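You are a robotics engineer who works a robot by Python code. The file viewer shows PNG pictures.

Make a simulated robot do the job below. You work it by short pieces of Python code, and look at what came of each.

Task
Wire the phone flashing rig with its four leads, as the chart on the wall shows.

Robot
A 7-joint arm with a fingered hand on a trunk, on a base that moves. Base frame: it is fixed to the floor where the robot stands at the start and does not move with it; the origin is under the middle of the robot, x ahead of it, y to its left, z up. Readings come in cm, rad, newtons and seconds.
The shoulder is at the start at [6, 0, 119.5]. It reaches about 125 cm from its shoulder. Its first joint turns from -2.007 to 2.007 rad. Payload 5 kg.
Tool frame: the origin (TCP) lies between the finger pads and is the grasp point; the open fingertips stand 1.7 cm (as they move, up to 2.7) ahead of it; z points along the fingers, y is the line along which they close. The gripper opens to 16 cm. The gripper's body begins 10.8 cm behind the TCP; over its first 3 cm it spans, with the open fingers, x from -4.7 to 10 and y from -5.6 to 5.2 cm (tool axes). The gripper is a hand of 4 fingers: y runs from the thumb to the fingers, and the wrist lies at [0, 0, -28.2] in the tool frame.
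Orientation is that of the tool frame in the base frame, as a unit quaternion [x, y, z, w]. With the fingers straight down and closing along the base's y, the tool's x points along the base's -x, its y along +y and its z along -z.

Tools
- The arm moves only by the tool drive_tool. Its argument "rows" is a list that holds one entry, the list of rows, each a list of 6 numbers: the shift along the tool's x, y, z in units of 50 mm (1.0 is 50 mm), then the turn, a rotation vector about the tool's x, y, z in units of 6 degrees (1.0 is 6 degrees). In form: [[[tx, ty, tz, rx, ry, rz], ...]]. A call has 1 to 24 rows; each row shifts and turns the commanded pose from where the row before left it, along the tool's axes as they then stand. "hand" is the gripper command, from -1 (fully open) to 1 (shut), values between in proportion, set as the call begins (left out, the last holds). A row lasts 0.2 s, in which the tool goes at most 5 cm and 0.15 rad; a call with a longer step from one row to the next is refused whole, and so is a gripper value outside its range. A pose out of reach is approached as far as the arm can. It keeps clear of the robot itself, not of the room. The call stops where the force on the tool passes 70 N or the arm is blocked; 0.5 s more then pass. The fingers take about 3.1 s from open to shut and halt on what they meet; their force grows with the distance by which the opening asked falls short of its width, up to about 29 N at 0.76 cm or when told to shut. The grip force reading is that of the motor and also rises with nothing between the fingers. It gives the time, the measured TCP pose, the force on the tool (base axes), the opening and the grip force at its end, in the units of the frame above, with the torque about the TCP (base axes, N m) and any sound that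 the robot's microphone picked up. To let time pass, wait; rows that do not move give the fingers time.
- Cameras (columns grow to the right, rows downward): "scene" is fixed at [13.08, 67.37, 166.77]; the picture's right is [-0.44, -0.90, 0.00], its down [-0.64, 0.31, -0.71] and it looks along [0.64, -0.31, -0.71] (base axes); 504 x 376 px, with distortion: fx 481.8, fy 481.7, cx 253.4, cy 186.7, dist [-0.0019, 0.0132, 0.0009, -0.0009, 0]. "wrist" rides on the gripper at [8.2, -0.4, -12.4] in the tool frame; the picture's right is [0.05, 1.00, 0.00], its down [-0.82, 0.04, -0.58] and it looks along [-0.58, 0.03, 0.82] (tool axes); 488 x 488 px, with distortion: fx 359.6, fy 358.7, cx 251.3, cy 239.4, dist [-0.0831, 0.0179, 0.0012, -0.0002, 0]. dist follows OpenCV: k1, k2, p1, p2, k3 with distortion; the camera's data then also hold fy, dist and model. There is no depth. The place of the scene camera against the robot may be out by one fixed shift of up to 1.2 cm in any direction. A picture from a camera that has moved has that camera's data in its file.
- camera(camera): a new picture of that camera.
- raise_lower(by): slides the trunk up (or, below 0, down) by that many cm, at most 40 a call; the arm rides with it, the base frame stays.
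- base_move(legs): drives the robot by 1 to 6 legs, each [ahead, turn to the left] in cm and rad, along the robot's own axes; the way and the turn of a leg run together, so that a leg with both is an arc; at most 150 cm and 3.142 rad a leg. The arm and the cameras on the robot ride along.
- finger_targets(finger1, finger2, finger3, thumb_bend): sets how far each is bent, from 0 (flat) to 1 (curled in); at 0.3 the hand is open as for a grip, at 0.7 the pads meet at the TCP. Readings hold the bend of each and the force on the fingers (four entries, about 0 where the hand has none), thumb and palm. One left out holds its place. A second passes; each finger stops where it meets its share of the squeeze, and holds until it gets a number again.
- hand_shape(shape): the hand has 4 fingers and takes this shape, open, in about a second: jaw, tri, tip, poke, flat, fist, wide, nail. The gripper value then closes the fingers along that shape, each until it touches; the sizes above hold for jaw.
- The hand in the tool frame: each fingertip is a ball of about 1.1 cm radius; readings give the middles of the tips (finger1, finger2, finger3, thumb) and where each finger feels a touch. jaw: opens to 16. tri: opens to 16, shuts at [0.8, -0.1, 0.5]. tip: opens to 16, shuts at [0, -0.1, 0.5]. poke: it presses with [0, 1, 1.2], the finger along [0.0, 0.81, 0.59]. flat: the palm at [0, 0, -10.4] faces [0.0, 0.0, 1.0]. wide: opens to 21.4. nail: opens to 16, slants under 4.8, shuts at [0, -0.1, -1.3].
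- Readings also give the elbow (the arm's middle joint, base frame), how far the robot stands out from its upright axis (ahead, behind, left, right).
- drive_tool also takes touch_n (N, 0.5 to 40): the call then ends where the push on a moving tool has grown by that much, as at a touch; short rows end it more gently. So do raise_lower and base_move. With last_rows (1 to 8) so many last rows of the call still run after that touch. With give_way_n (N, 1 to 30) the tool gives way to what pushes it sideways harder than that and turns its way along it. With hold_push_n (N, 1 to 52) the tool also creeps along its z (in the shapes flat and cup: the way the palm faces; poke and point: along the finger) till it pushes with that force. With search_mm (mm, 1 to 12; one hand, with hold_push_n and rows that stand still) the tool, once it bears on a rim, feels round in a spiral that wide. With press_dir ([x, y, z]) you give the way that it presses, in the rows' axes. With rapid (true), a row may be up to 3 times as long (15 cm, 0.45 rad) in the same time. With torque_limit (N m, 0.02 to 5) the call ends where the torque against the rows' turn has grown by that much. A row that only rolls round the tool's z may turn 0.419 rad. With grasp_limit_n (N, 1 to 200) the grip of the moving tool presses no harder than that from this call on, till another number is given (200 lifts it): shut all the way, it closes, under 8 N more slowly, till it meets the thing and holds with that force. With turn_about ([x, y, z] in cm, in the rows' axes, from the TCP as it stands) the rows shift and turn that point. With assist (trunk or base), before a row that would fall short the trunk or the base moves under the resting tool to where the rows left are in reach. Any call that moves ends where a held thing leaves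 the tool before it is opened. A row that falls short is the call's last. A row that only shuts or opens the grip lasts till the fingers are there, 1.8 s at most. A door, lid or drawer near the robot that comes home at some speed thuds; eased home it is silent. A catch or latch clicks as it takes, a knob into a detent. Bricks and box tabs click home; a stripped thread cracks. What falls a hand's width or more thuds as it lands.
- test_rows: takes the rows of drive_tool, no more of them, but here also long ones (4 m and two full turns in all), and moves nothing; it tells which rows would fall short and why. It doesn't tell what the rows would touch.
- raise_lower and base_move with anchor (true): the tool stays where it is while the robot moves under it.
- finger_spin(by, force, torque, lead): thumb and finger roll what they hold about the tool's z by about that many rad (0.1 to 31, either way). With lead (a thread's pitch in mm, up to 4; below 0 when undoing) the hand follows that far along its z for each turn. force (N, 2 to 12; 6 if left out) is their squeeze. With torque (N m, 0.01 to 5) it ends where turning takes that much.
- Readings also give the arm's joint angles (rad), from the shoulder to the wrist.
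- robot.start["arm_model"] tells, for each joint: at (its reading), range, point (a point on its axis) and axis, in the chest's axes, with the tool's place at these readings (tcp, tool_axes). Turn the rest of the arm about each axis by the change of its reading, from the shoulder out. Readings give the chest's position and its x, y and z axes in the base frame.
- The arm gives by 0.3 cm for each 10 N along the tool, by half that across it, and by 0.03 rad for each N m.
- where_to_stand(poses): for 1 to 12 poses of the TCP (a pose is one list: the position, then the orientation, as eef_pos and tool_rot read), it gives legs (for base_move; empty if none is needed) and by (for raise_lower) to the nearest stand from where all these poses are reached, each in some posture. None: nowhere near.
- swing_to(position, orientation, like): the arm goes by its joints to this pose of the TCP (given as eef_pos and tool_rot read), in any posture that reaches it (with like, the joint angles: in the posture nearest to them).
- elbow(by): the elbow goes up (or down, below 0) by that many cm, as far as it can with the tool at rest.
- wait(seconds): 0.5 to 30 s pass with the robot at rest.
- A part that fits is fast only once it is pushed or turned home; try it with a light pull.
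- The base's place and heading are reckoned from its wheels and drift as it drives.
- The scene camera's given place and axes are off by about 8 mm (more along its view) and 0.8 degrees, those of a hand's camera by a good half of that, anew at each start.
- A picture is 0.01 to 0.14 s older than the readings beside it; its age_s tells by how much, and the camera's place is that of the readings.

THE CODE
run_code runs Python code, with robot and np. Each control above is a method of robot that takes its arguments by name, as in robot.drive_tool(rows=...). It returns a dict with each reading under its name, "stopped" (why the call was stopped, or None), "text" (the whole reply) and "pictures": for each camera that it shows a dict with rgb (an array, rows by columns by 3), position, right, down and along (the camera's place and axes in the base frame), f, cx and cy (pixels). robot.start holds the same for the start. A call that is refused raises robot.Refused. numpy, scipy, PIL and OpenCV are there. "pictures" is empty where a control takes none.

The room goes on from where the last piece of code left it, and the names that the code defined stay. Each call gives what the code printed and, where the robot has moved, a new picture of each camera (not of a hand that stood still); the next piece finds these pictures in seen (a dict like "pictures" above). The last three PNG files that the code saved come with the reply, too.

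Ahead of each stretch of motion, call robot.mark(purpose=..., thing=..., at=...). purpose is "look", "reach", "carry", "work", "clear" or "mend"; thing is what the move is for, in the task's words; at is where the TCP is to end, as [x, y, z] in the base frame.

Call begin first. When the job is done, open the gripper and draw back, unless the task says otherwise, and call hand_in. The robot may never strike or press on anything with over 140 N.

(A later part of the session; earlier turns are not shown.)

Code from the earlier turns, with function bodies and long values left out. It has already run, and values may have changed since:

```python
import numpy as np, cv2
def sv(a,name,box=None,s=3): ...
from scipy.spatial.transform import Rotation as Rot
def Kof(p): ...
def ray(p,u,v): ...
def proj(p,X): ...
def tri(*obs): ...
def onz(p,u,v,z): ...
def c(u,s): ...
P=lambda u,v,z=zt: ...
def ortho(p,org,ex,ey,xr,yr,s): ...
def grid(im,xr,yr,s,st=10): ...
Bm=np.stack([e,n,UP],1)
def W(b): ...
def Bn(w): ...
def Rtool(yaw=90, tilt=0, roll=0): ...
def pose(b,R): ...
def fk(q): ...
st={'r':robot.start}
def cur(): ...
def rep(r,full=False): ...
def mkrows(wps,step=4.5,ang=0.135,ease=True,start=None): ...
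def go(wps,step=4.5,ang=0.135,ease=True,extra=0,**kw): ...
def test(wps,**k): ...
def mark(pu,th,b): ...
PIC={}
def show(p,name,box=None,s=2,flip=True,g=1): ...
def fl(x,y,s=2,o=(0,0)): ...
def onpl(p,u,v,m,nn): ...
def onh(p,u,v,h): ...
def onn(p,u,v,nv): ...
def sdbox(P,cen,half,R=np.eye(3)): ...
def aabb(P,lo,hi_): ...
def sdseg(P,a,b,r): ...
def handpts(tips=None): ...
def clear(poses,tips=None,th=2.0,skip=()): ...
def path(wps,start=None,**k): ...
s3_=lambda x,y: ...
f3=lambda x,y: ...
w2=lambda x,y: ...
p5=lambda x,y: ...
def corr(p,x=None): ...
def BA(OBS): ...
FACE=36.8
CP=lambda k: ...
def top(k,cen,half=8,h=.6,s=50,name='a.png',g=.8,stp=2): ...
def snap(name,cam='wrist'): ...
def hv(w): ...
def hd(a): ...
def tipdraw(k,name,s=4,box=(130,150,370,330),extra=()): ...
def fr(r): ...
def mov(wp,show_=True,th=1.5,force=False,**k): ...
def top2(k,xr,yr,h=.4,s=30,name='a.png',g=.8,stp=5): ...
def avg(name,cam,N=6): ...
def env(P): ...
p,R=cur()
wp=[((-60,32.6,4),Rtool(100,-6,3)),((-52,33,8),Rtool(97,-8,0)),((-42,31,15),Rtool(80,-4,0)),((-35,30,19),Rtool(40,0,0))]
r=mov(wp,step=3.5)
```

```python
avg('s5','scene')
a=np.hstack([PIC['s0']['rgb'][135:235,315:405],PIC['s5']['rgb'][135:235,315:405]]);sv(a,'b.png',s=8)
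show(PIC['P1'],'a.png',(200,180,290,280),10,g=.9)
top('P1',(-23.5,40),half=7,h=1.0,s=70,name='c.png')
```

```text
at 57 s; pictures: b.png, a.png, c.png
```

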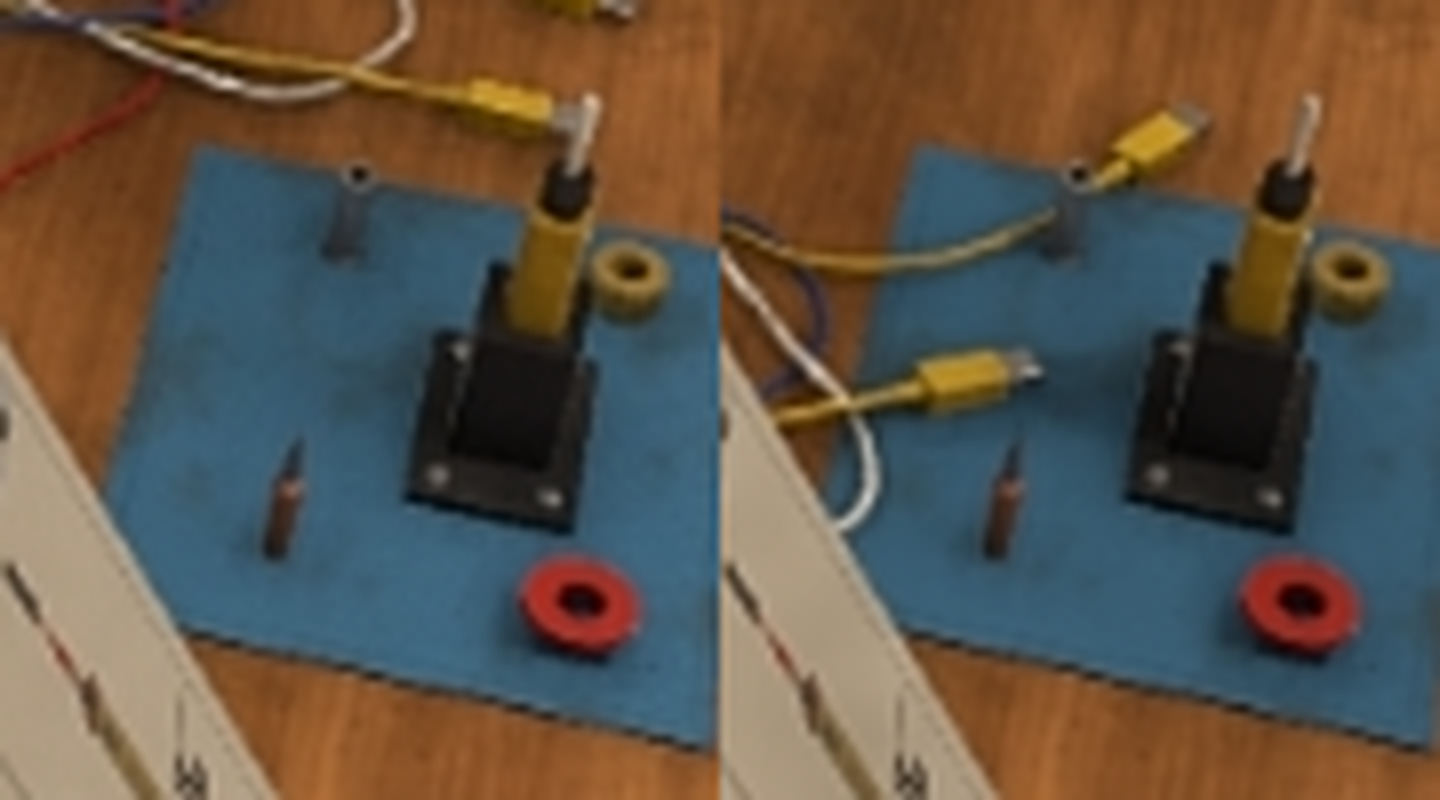

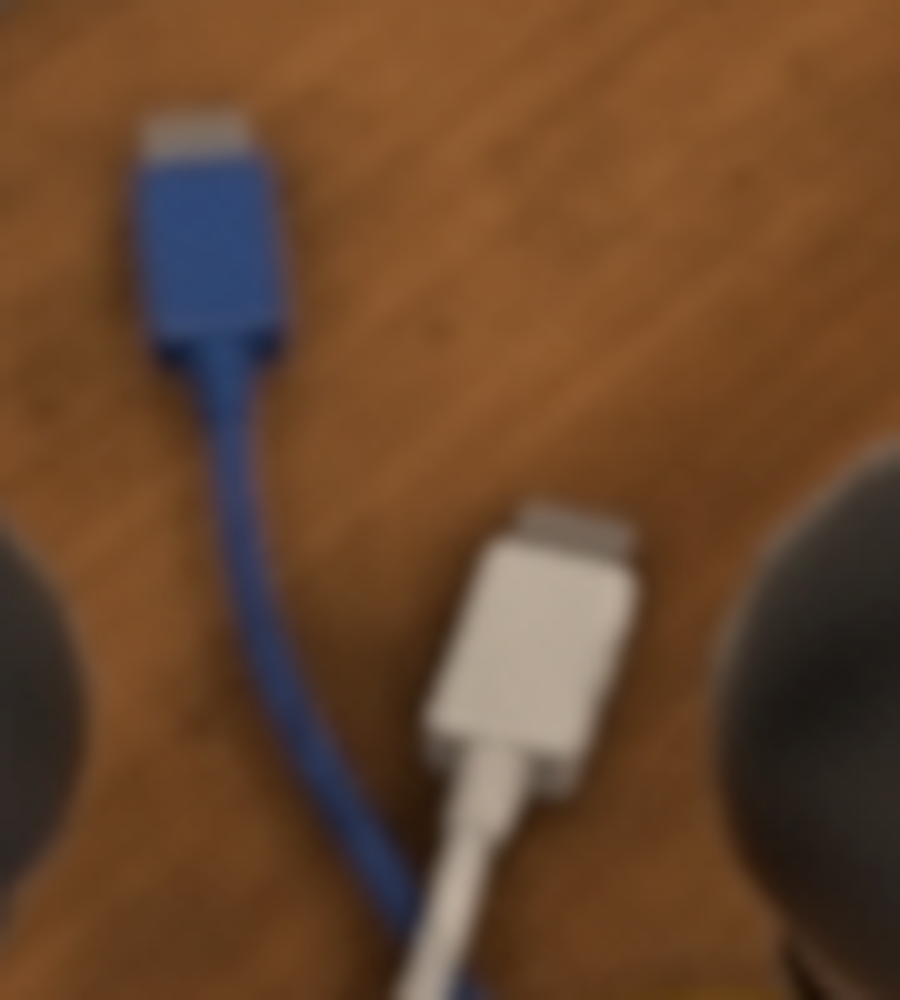

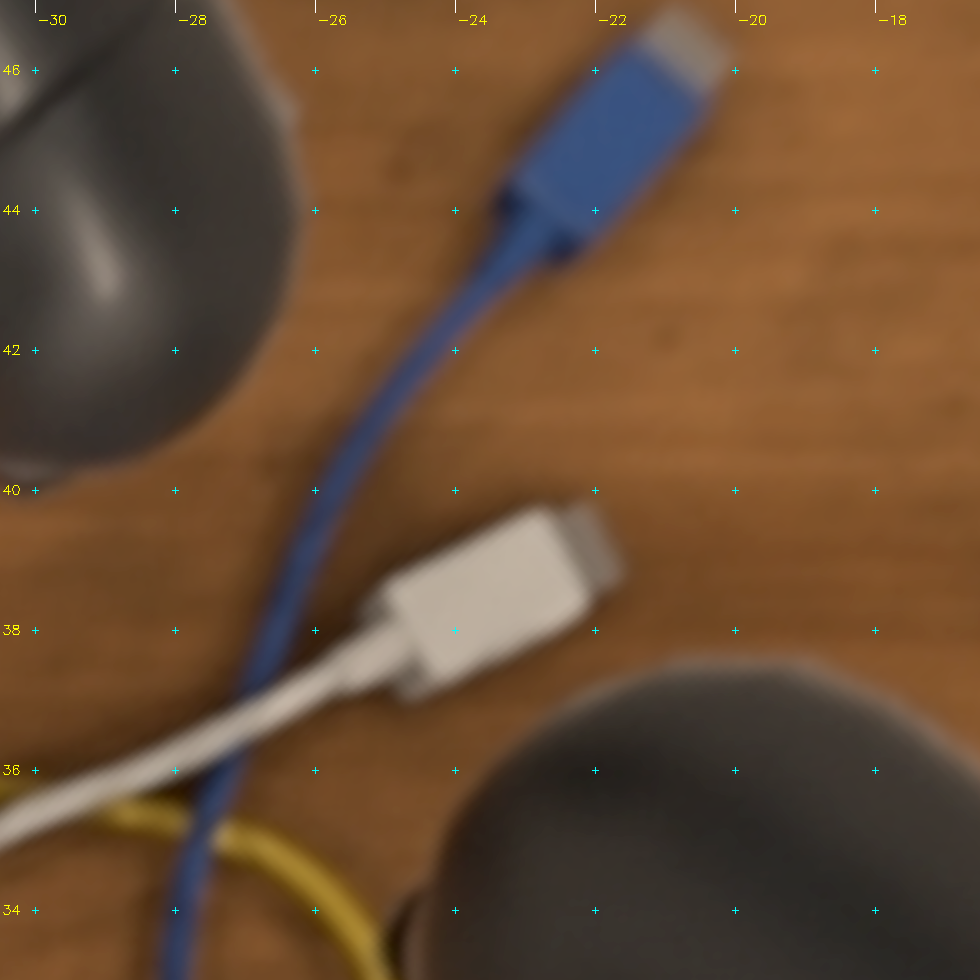

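```python
def toolcam(k):
    p=PIC[k];r=st['r']
    return p
# camera in tool frame
p=corr(robot.start['pictures']['wrist']);R0=Rot.from_quat(robot.start['tool_rot']).as_matrix()
Ms=[];ps=[]
for k in ('hi','L2','R2','R6','R10','R12','P1'):
    q=CP(k);pp,R=PIC[k]['tcp'];Ms.append(R.T@np.stack([q['right'],q['down'],q['along']],1))
    if k in('R6','R10','R12','P1'): ps.append(R.T@(q['position']-W(pp)))
print(np.array(ps));Mc=Rot.from_matrix(np.array(Ms)).mean().as_matrix();print(np.degrees((Rot.from_matrix(np.array(Ms))*Rot.from_matrix(Mc).inv()).as_rotvec()))
pc=np.median(ps,0)
TC=dict(p);TC['position']=pc;TC['right'],TC['down'],TC['along']=Mc.T
def tpl(u,v,ax,val):
    o,d=ray(TC,u,v);return o+d*(val-o[ax])/d[ax]
for k,q,x in [('th DIP',(1045,822),1.4),('th DIP bottom',(1040,872),1.4),('th DIP r',(1150,815),1.4),('f2 DIP',(430,790),1.15),('f2 DIP bottom',(430,834),1.15),('f2 PIP',(120,605),1.35),('th PIP',(1410,672),1.6)]: print(k,tpl(*f3(*q),0,x))
r12=CP('R12')
for k,q in {'HOST':[(610,490),(692,498),(694,523),(613,515)],'CARD':[(368,458),(437,463),(449,504),(380,497)]}.items(): print(k,np.array([onn(r12,*f3(*x),FACE) for x in q])[:,[0,2]].tolist())
print(onh(r12,*f3(760,634),0),onh(r12,*f3(530,607),0))
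```

```text
[[  7.99  -0.29 -12.54]
 [  8.07  -0.28 -12.55]
 [  7.98  -0.37 -12.72]
 [  7.92  -0.24 -12.57]]
[[-0.    0.05  0.11]
 [-0.01 -0.   -0.04]
 [-0.04 -0.07 -0.03]
 [ 0.1  -0.12  0.06]
 [-0.02  0.13  0.15]
 [-0.01  0.1  -0.05]
 [-0.03 -0.09 -0.21]]
th DIP [ 1.4  -3.84 -2.06]
th DIP bottom [ 1.4  -4.09 -0.89]
th DIP r [ 1.4  -4.98 -2.31]
f2 DIP [ 1.15  3.39 -1.72]
f2 DIP bottom [ 1.15  3.61 -0.66]
f2 PIP [ 1.35  5.7  -5.07]
th PIP [ 1.6  -6.38 -5.22]
HOST [[-63.59613046406854, 3.090720998366173], [-62.25629071622049, 3.114028744220665], [-62.27294469745653, 2.5580128610167012], [-63.632912516030075, 2.526916247101763]]
CARD [[-67.77851790863471, 3.2420813844752274], [-66.51566714041998, 3.286972945938679], [-66.57896555683465, 2.346619089784321], [-67.88157605074151, 2.3311814356351057]]
[-61.27  36.73   0.  ] [-65.58  36.64   0.  ]
at 57 s; pictures: none, as the robot has not moved
```

```python
FACE=36.7
def gpose(G,R,hb=1.3): return np.array([G[0],G[1],hb])-(Bm.T@R)@[0,-.15,-1.3]
G=np.array([-23.95,38.2,.5]);Rg=Rtool(41,4,5);tgt=gpose(G,Rg);print(tgt)
mark('reach','white lead',tgt)
r=mov([(tgt+[-2,-2,8],Rg),(tgt+[0,0,2.2],Rg)],step=3.5,hand=hv(2.6),force=True)
snap('W1');tipdraw('W1','a.png',s=5);top('W1',(-23.5,39),half=5,h=.9,s=90,name='c.png')
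```

```text
[-24.05  38.46   0.02]
clear {'wall': (-0.01, 'f3', 24)}
t 58.7 stop None tcp [-23.84  38.64   2.12] z [-0.    0.1  -0.99] x [-0.75 -0.65 -0.07] F [-0.22 -0.2   0.1 ] w 2.51 gf 0.2
at 59 s; pictures: scene, wrist, a.png, c.png
```

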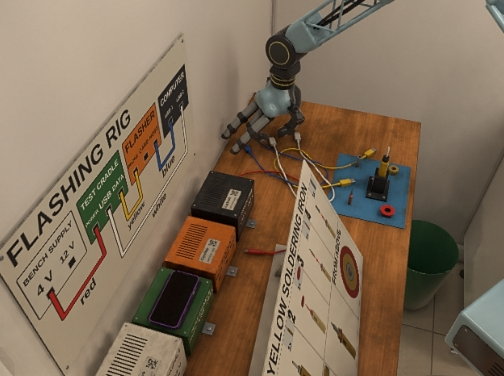

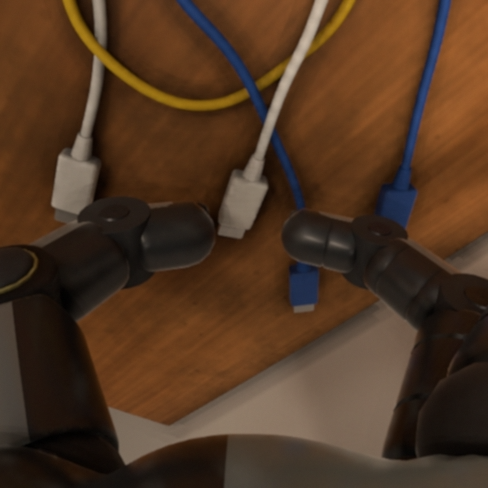

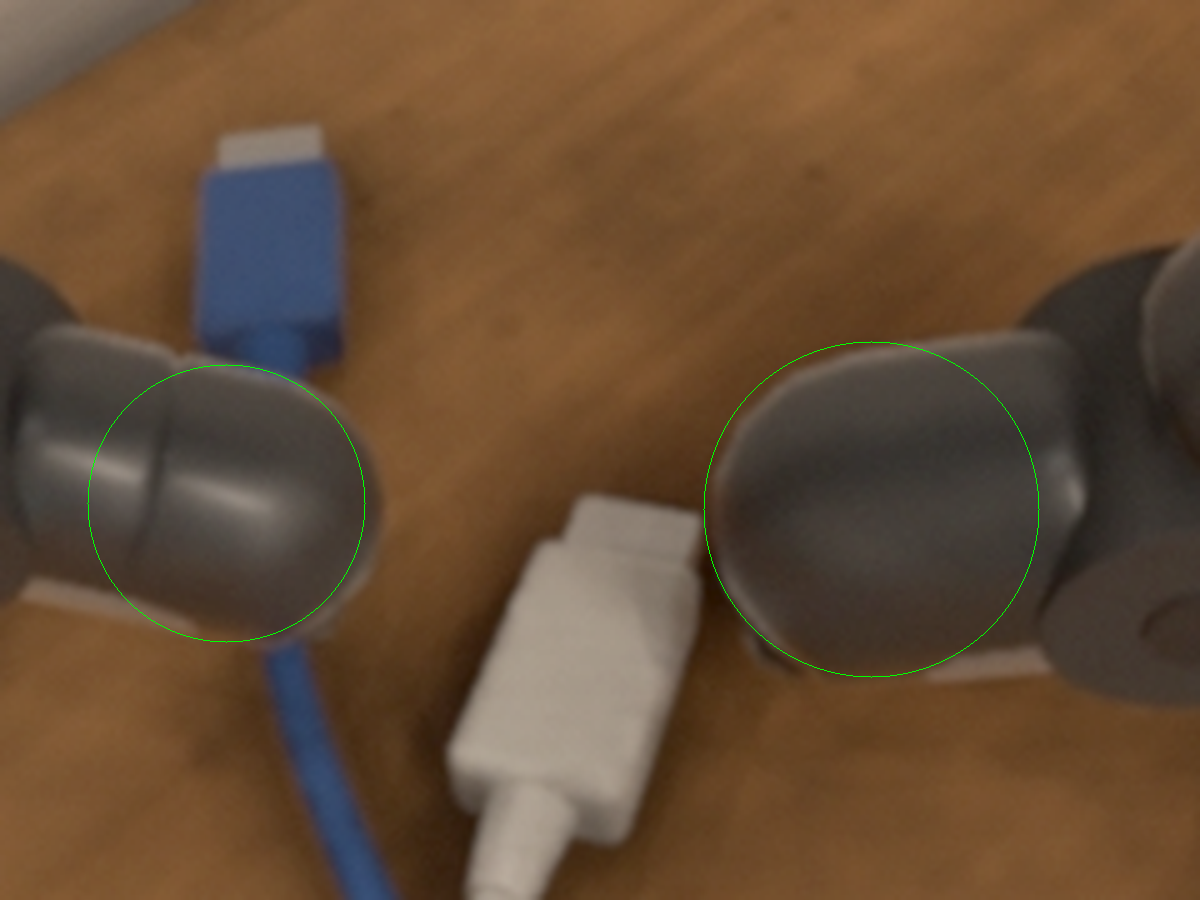

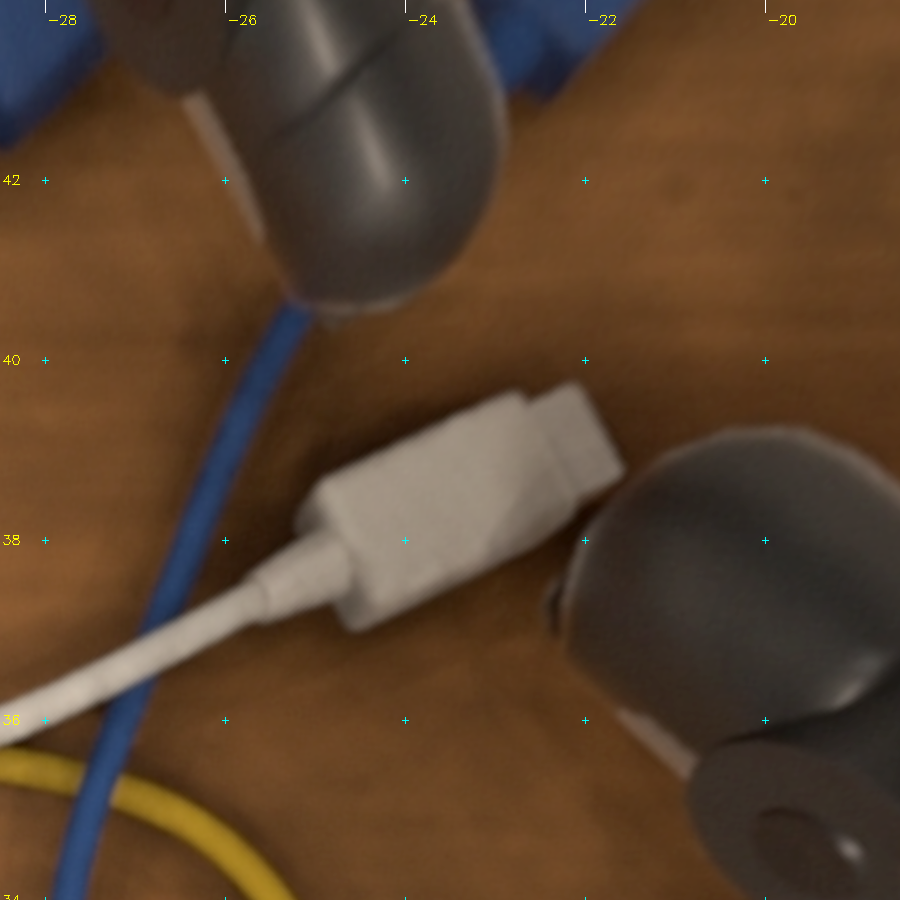

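```python
G=np.array([-23.95,38.25,.5]);tgt=gpose(G,Rg)
r=go([(tgt-[0,0,.4],Rg)],step=.45,ease=False,touch_n=3);fr(r)
snap('W2');tipdraw('W2','a.png',s=5)
```

```text
t 60.5 stop stopped in row 6: the force on the tool changed by as much as was asked; the commanded pose now lies on the row's line, as far along as the tool got tcp [-24.08  38.43   0.15] z [-0.    0.11 -0.99] x [-0.76 -0.65 -0.07] F [ 1.19 -0.26  1.8 ] w 2.64 gf 0.1
tips [0.13, 2.39, -1.2] [-0.01, -2.45, -1.35] bend [0.02, 0.69, 0.01, 0.54] ff [0.0, 0.0, 0.0, 0.0, 1.4, 0.0] touch [None, None, None, [0.07, -2.71, -0.25]] T [ 0.    0.   -0.02]
at 61 s; pictures: scene, wrist, a.png
```

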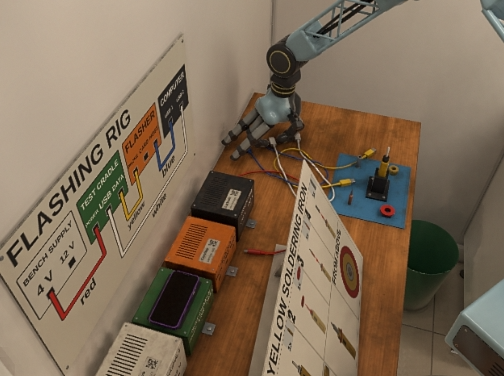

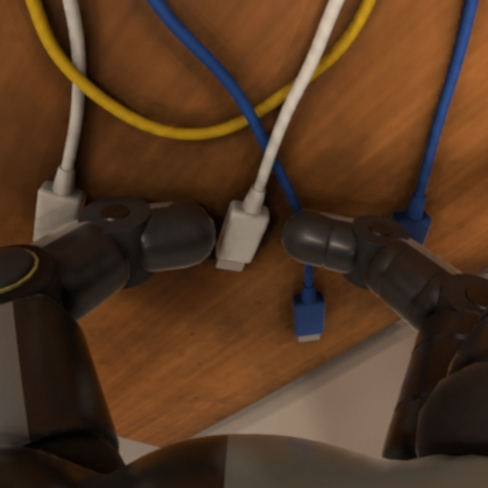

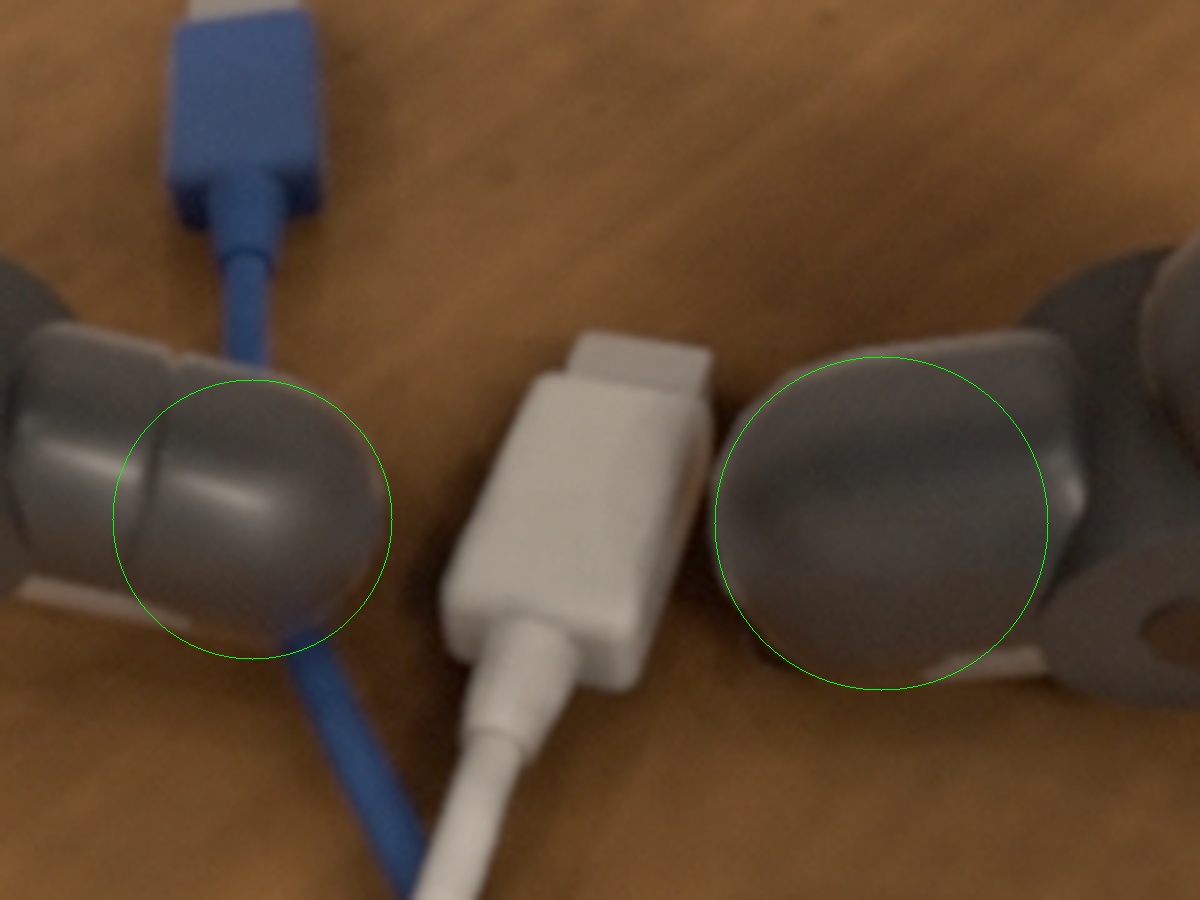

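```python
r=rep(robot.drive_tool(rows=[[[0.]*6]*4],hand=1,grasp_limit_n=20,hold_push_n=3));fr(r);print(r['fingertips'])
snap('W3');tipdraw('W3','a.png',s=5)
p,R=cur()
mark('carry','white lead',(-22,41,40))
r=go([(p+[.3,-.2,2.2],R)],step=.8,ease=False,extra=1);fr(r);print(r['fingertips'])
snap('W4');tipdraw('W4','b.png',s=5)
```

```text
t 62.6 stop None tcp [-24.25  38.39  -0.03] z [-0.01  0.12 -0.99] x [-0.76 -0.65 -0.07] F [-1.1   0.89  3.6 ] w 1.02 gf 19.8
tips [0.04, 1.44, -1.35] [-0.01, -1.82, -1.41] bend [0.17, 0.73, 0.21, 0.57] ff [2.9, 15.9, 0.2, 0.1, 16.5, 0.0] touch [[3.1, 10.58, 0.81], [0.28, 0.63, -0.83], None, [-0.35, -1.07, -0.74]] T [ 0.15  0.28 -0.03]
[[3.0, 10.75, -0.08], [0.04, 1.44, -1.35], [-2.94, 10.15, 0.13], [-0.01, -1.82, -1.41]]
t 63.7 stop None tcp [-23.74  38.21   1.99] z [-0.01  0.12 -0.99] x [-0.76 -0.65 -0.07] F [ 0.13 -0.29 -0.4 ] w 0.95 gf 20.3
tips [0.04, 1.44, -1.35] [-0.05, -1.86, -1.4] bend [0.23, 0.73, 0.26, 0.58] ff [0.1, 16.1, 0.0, 0.0, 16.3, 0.1] touch [None, [0.19, 0.68, -0.84], None, [-0.19, -0.9, -0.81]] T [-0.01 -0.01  0.01]
[[3.06, 10.03, 0.33], [0.04, 1.44, -1.35], [-2.98, 9.49, 0.48], [-0.05, -1.86, -1.4]]
at 64 s; pictures: scene, wrist, a.png, b.png
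```

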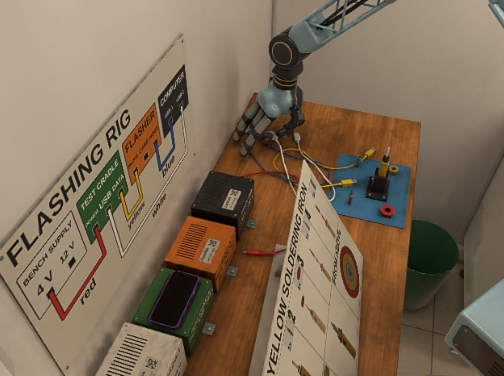

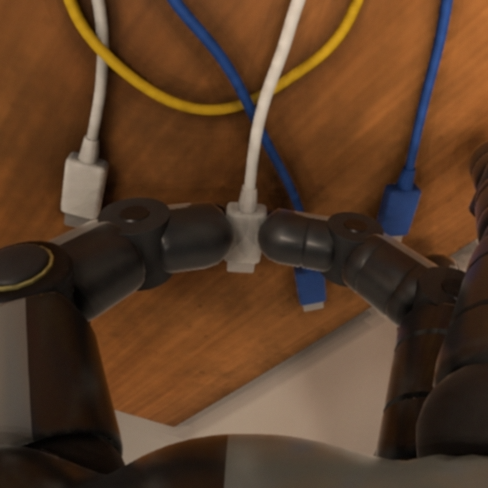

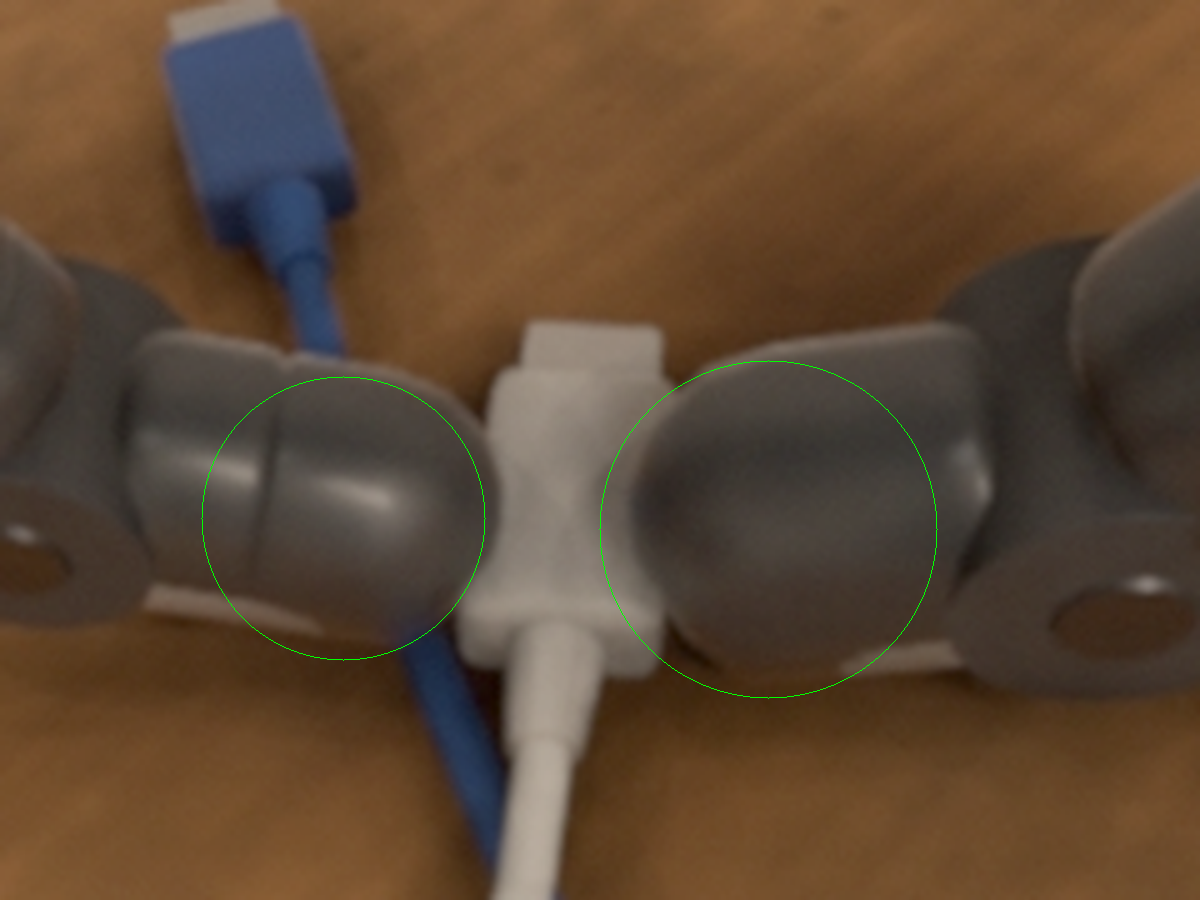

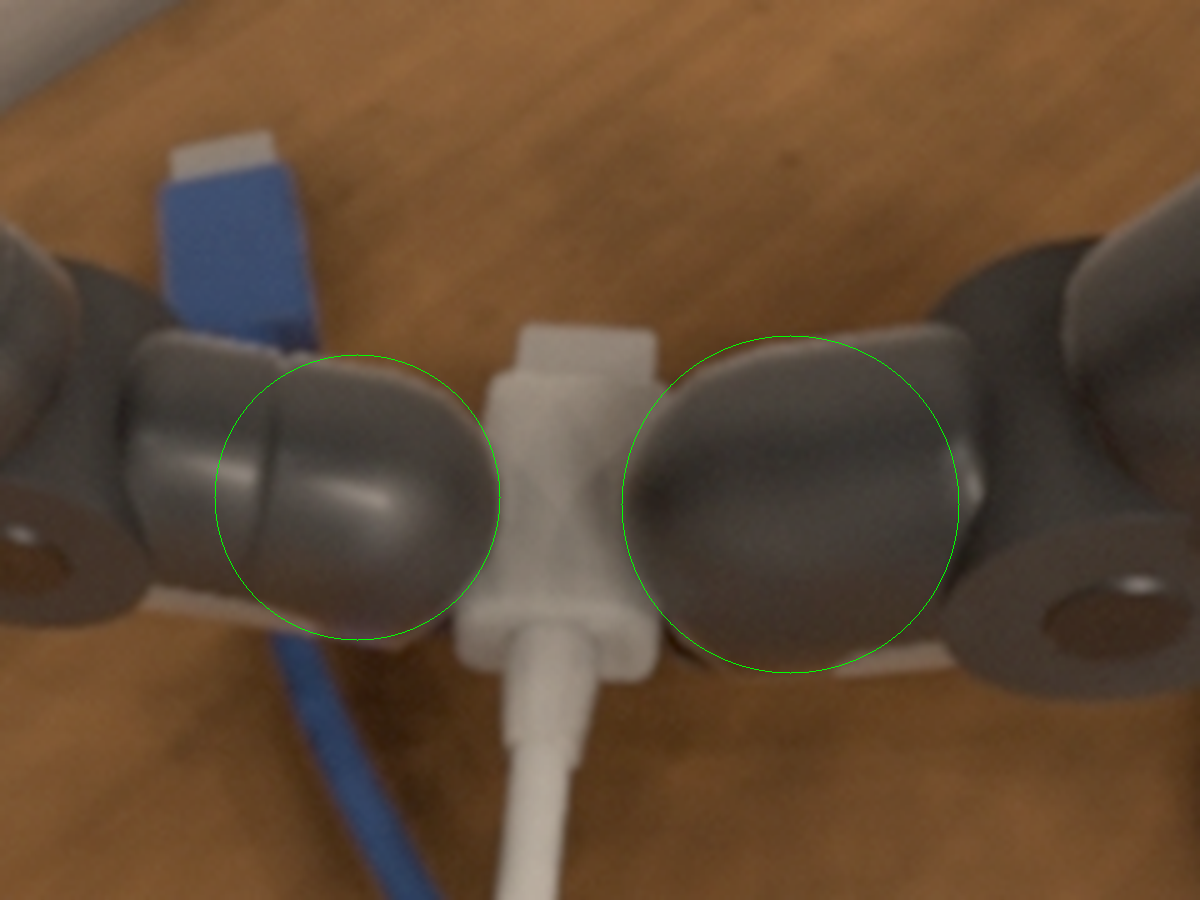

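```python
def sview(name='a.png',box=(215,70,420,250),s=6):
    avg('s','scene',3);sv(PIC['s']['rgb'],name,box,s)
r=mov([((-24,40.5,8),Rtool(65,0,2)),((-25,42,17),Rtool(85,0,0))],step=1.5,ang=.08);fr(r)
sview();snap('w');show(PIC['w'],'b.png',s=2,g=.8)
```

```text
clear {'table': (1.28, 'f1', 0)}
t 67.0 stop None tcp [-25.05  42.17  17.05] z [-0.   -0.01 -1.  ] x [-0.09 -1.    0.01] F [-0.15 -0.14  0.7 ] w 0.94 gf 19.7
tips [0.04, 1.44, -1.35] [-0.05, -1.86, -1.4] bend [0.23, 0.73, 0.26, 0.58] ff [0.1, 16.2, 0.1, 0.0, 16.0, 0.1] touch [None, [0.23, 0.71, -0.84], None, [-0.23, -0.89, -0.88]] T [-0.01  0.01 -0.02]
at 67 s; pictures: scene, wrist, a.png, b.png
```

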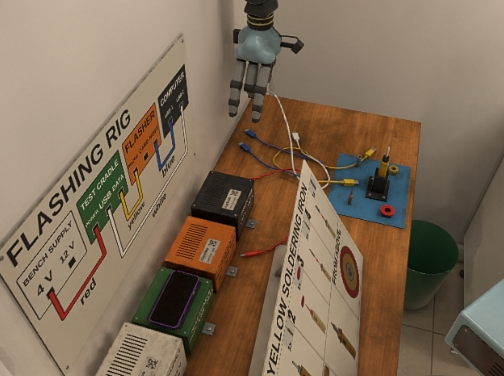

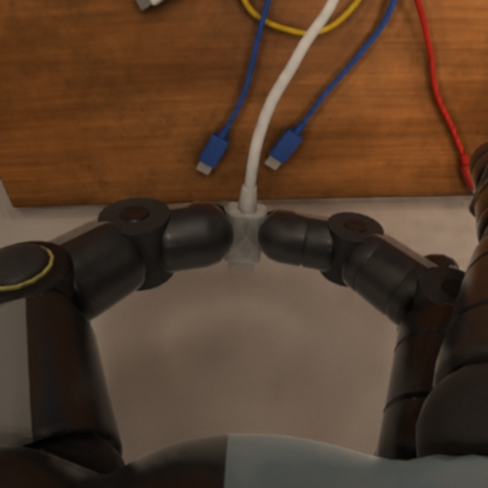

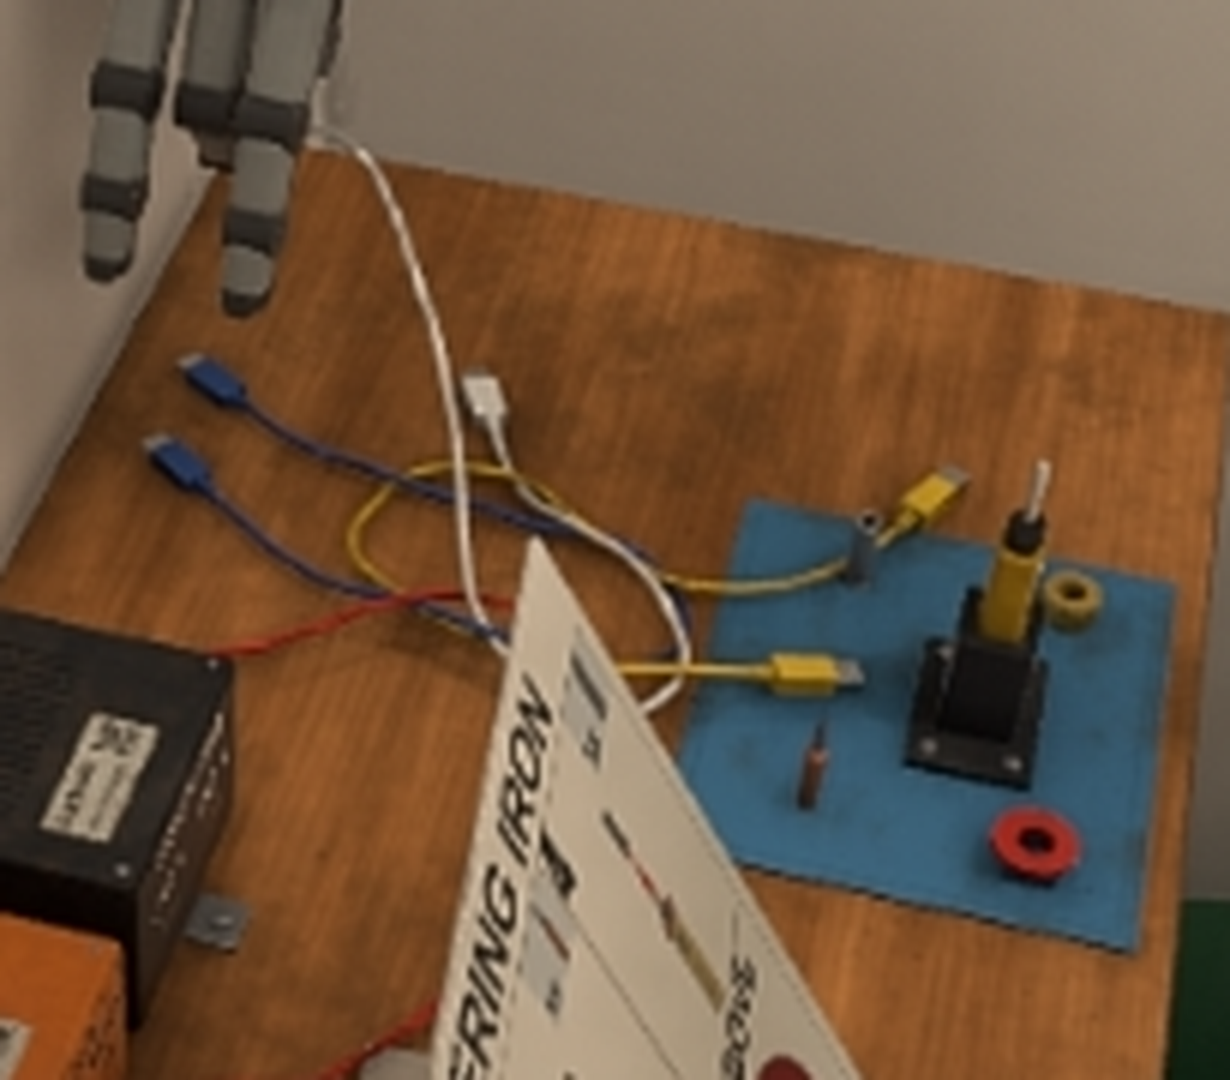

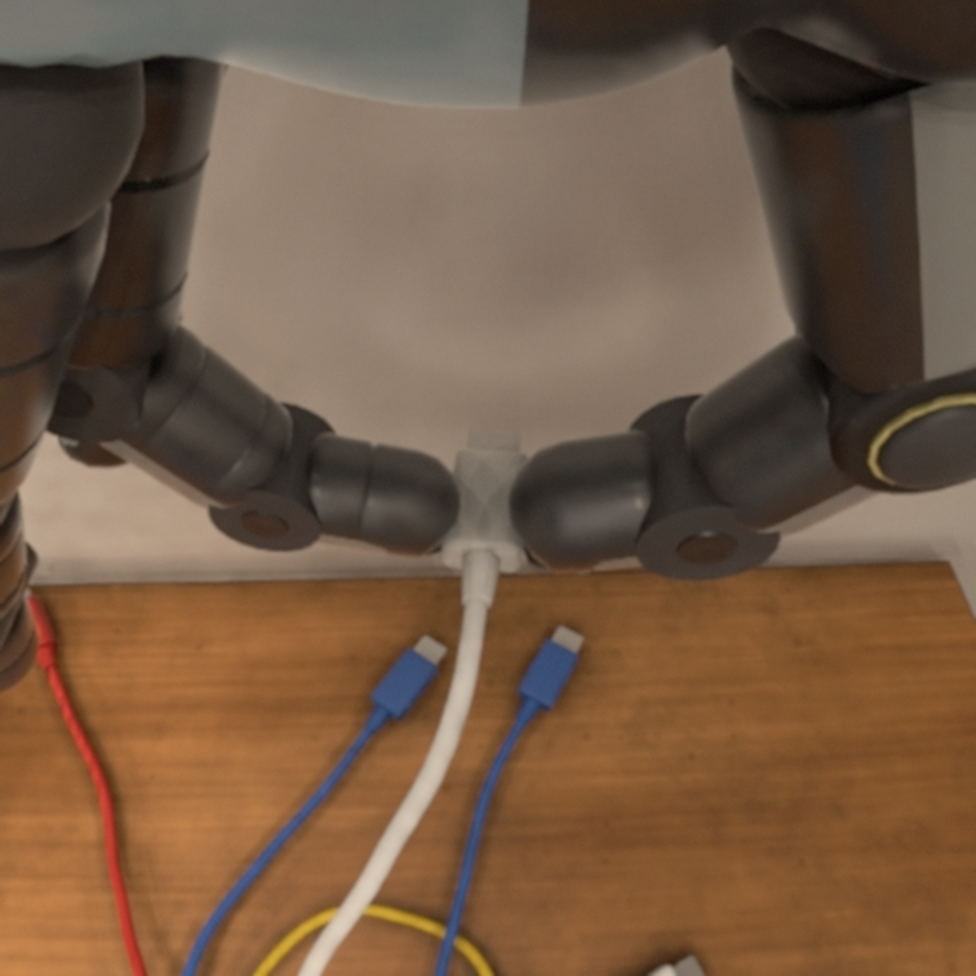

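```python
r=mov([((-24,42,28),Rtool(85,0,0))],step=1.0);fr(r)
sview()
```

```text
clear {'wall': (1.26, 'blk', 0)}
t 70.5 stop None tcp [-24.11  41.77  28.  ] z [ 0.01 -0.   -1.  ] x [-0.08 -1.    0.  ] F [ 0.14 -0.15 -1.1 ] w 0.94 gf 19.8
tips [0.04, 1.44, -1.35] [-0.05, -1.86, -1.4] bend [0.23, 0.73, 0.26, 0.58] ff [0.0, 15.9, 0.0, 0.1, 15.7, 0.1] touch [None, [0.19, 0.66, -0.81], None, [-0.19, -0.87, -0.81]] T [-0.03  0.    0.02]
at 71 s; pictures: scene, wrist, a.png
```

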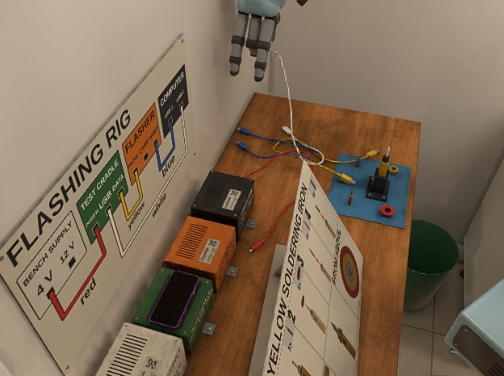

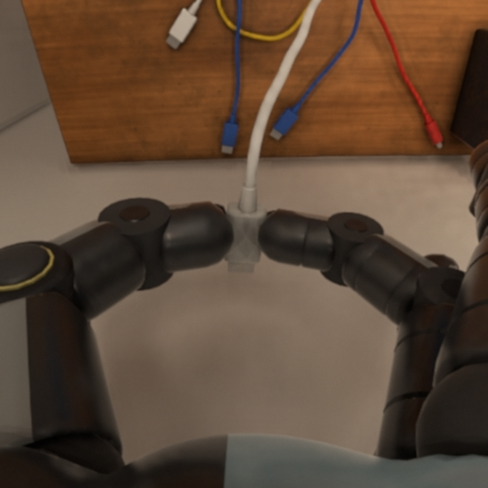

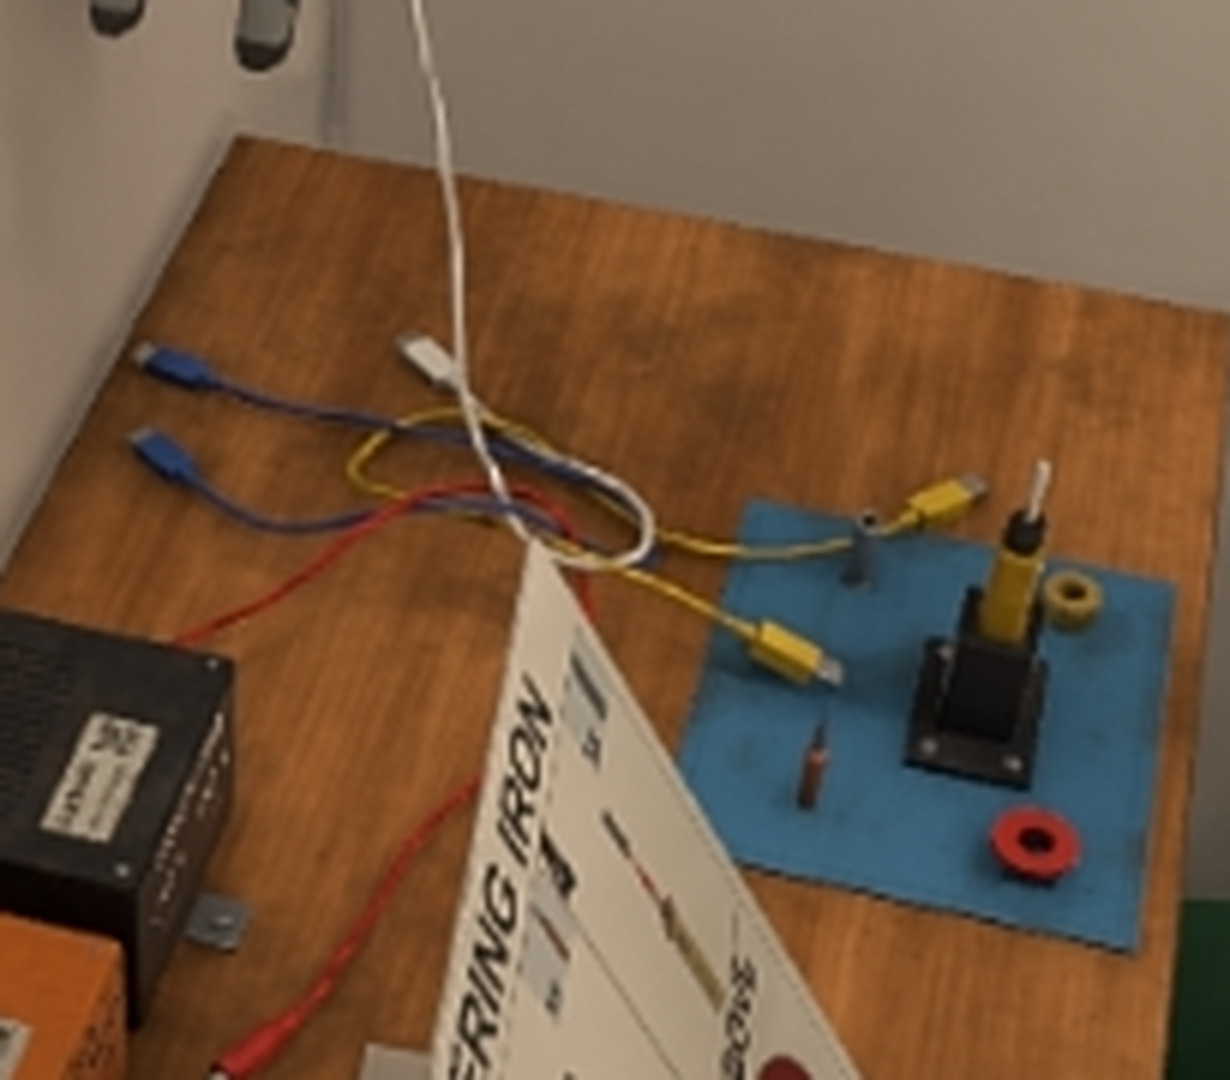

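```python
r=mov([((-20,41.5,38),Rtool(85,0,0))],step=1.0);fr(r)
sview();sv(PIC['s']['rgb'],'b.png',(260,100,360,190),12)
```

```text
clear {}
t 74.1 stop None tcp [-19.82  41.59  38.  ] z [ 0.  0. -1.] x [-0.08 -1.   -0.  ] F [-0.86 -0.39 -1.2 ] w 0.92 gf 20.3
tips [0.04, 1.44, -1.35] [-0.05, -1.86, -1.4] bend [0.23, 0.73, 0.26, 0.58] ff [0.0, 15.7, 0.0, 0.1, 15.6, 0.0] touch [None, [0.2, 0.72, -0.78], None, [-0.19, -0.93, -0.84]] T [0.03 0.06 0.01]
at 74 s; pictures: scene, wrist, a.png, b.png
```

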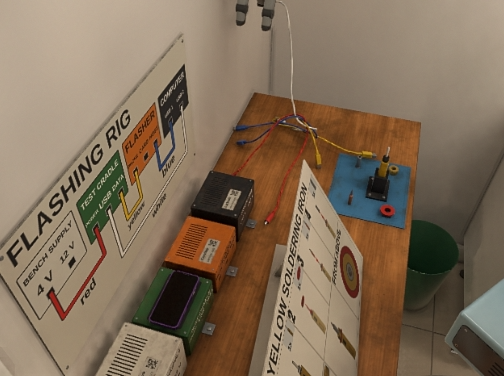

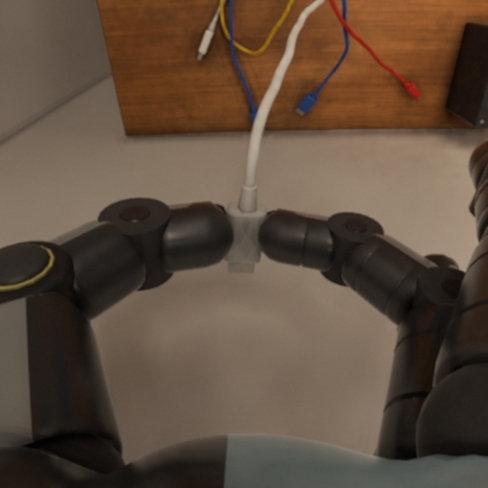

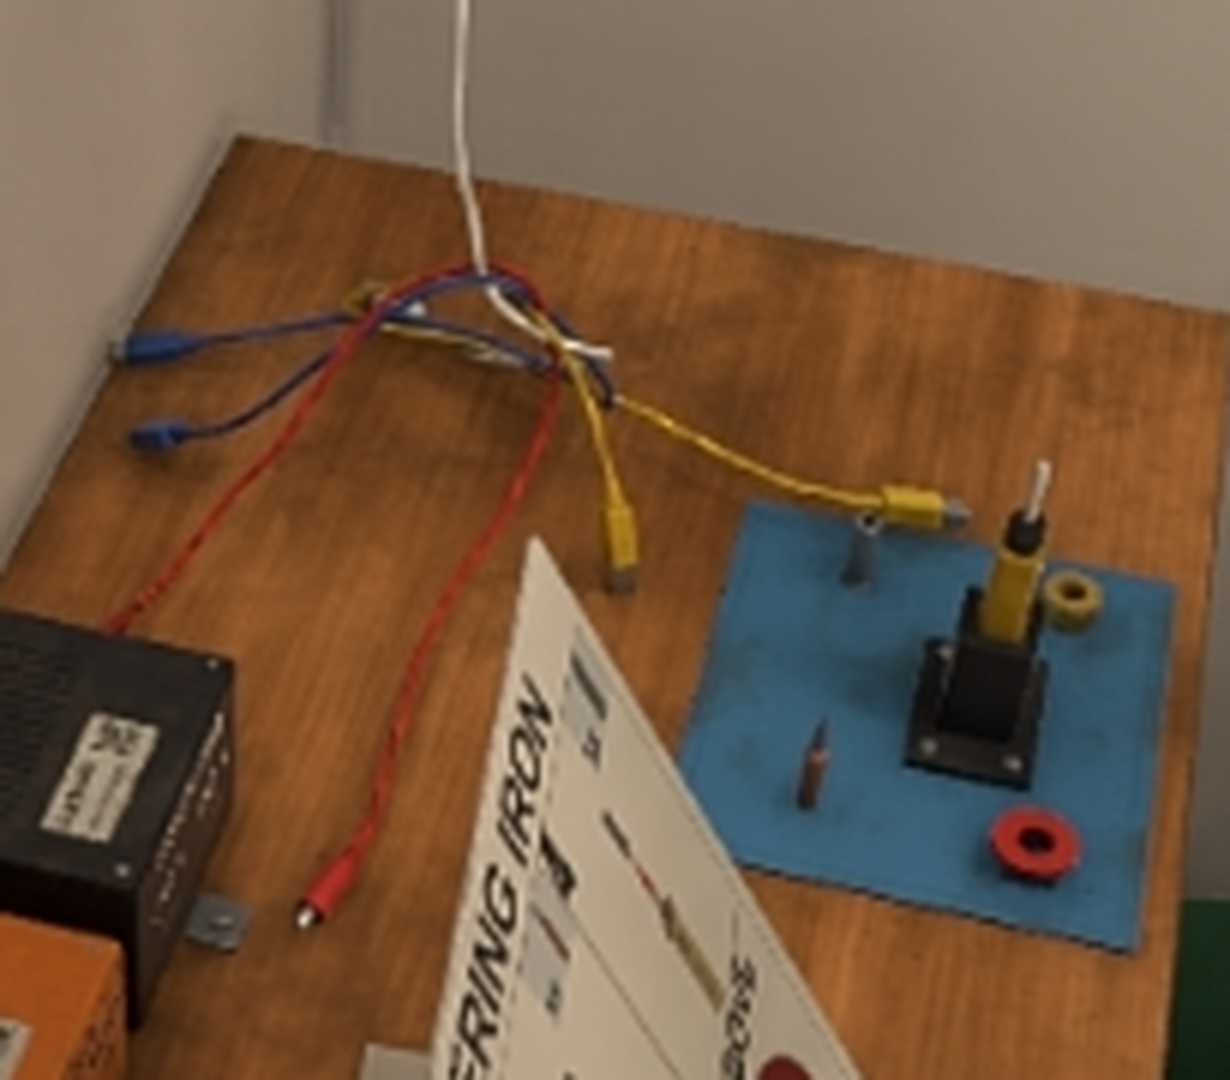

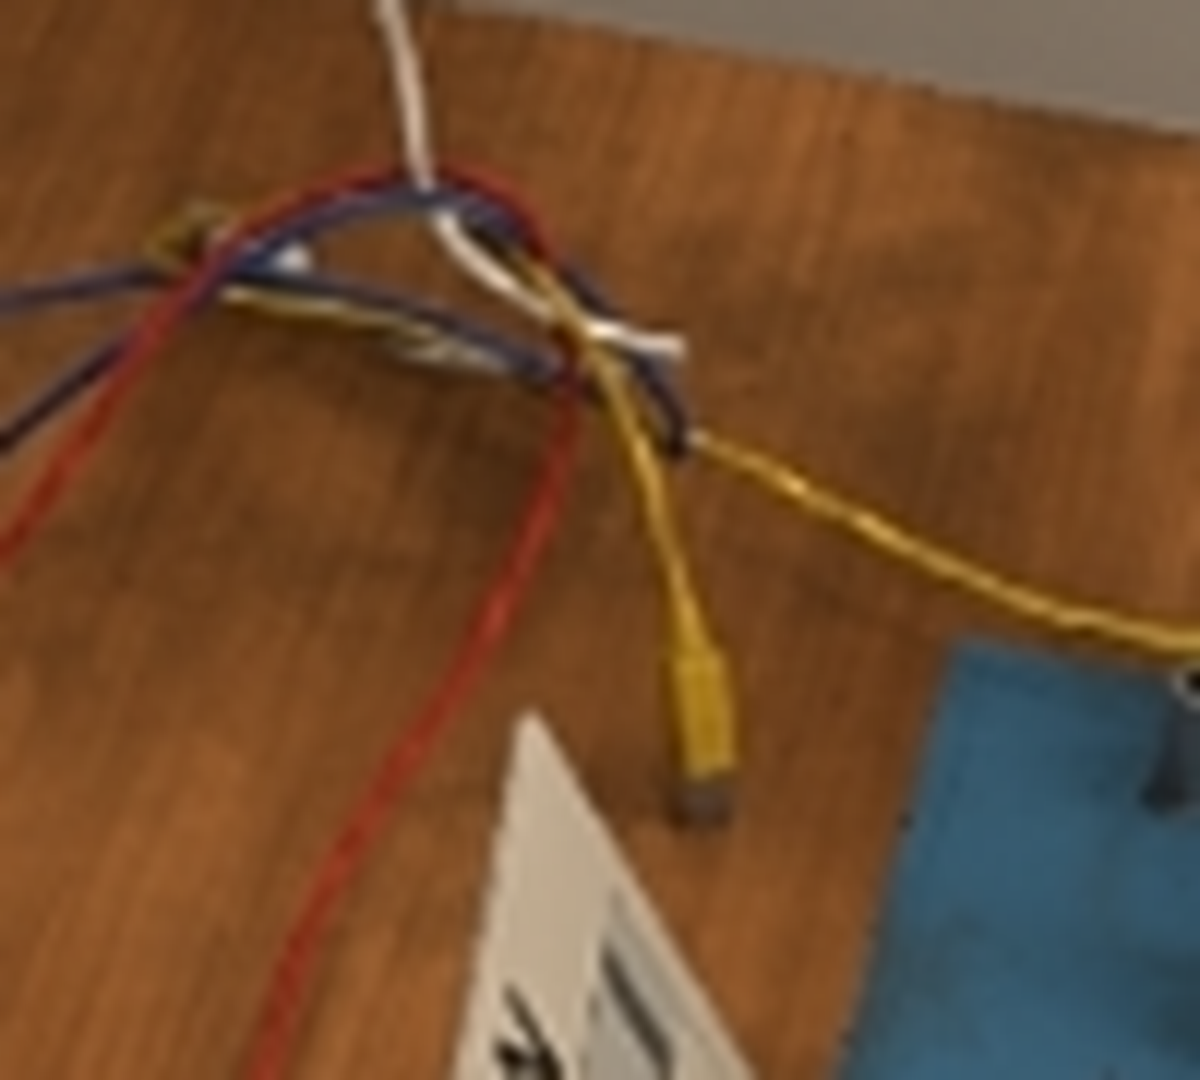

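```python
r=mov([((-20,41.5,48),Rtool(85,0,0))],step=1.2);fr(r)
sview(box=(215,50,420,230));sv(PIC['s']['rgb'],'b.png',(250,70,350,170),12)
```

```text
clear {}
t 76.7 stop None tcp [-20.17  41.41  48.01] z [-0.01  0.   -1.  ] x [-0.09 -1.   -0.  ] F [ 0.79  0.18 -0.6 ] w 0.82 gf 20.3
tips [0.03, 1.4, -1.22] [-0.05, -1.86, -1.4] bend [0.23, 0.73, 0.26, 0.58] ff [0.0, 15.3, 0.0, 0.0, 15.7, 0.0] touch [None, [0.05, 0.62, -0.29], None, [0.0, -0.97, -0.31]] T [ 0.03 -0.03  0.  ]
at 78 s; pictures: scene, wrist, a.png, b.png
```

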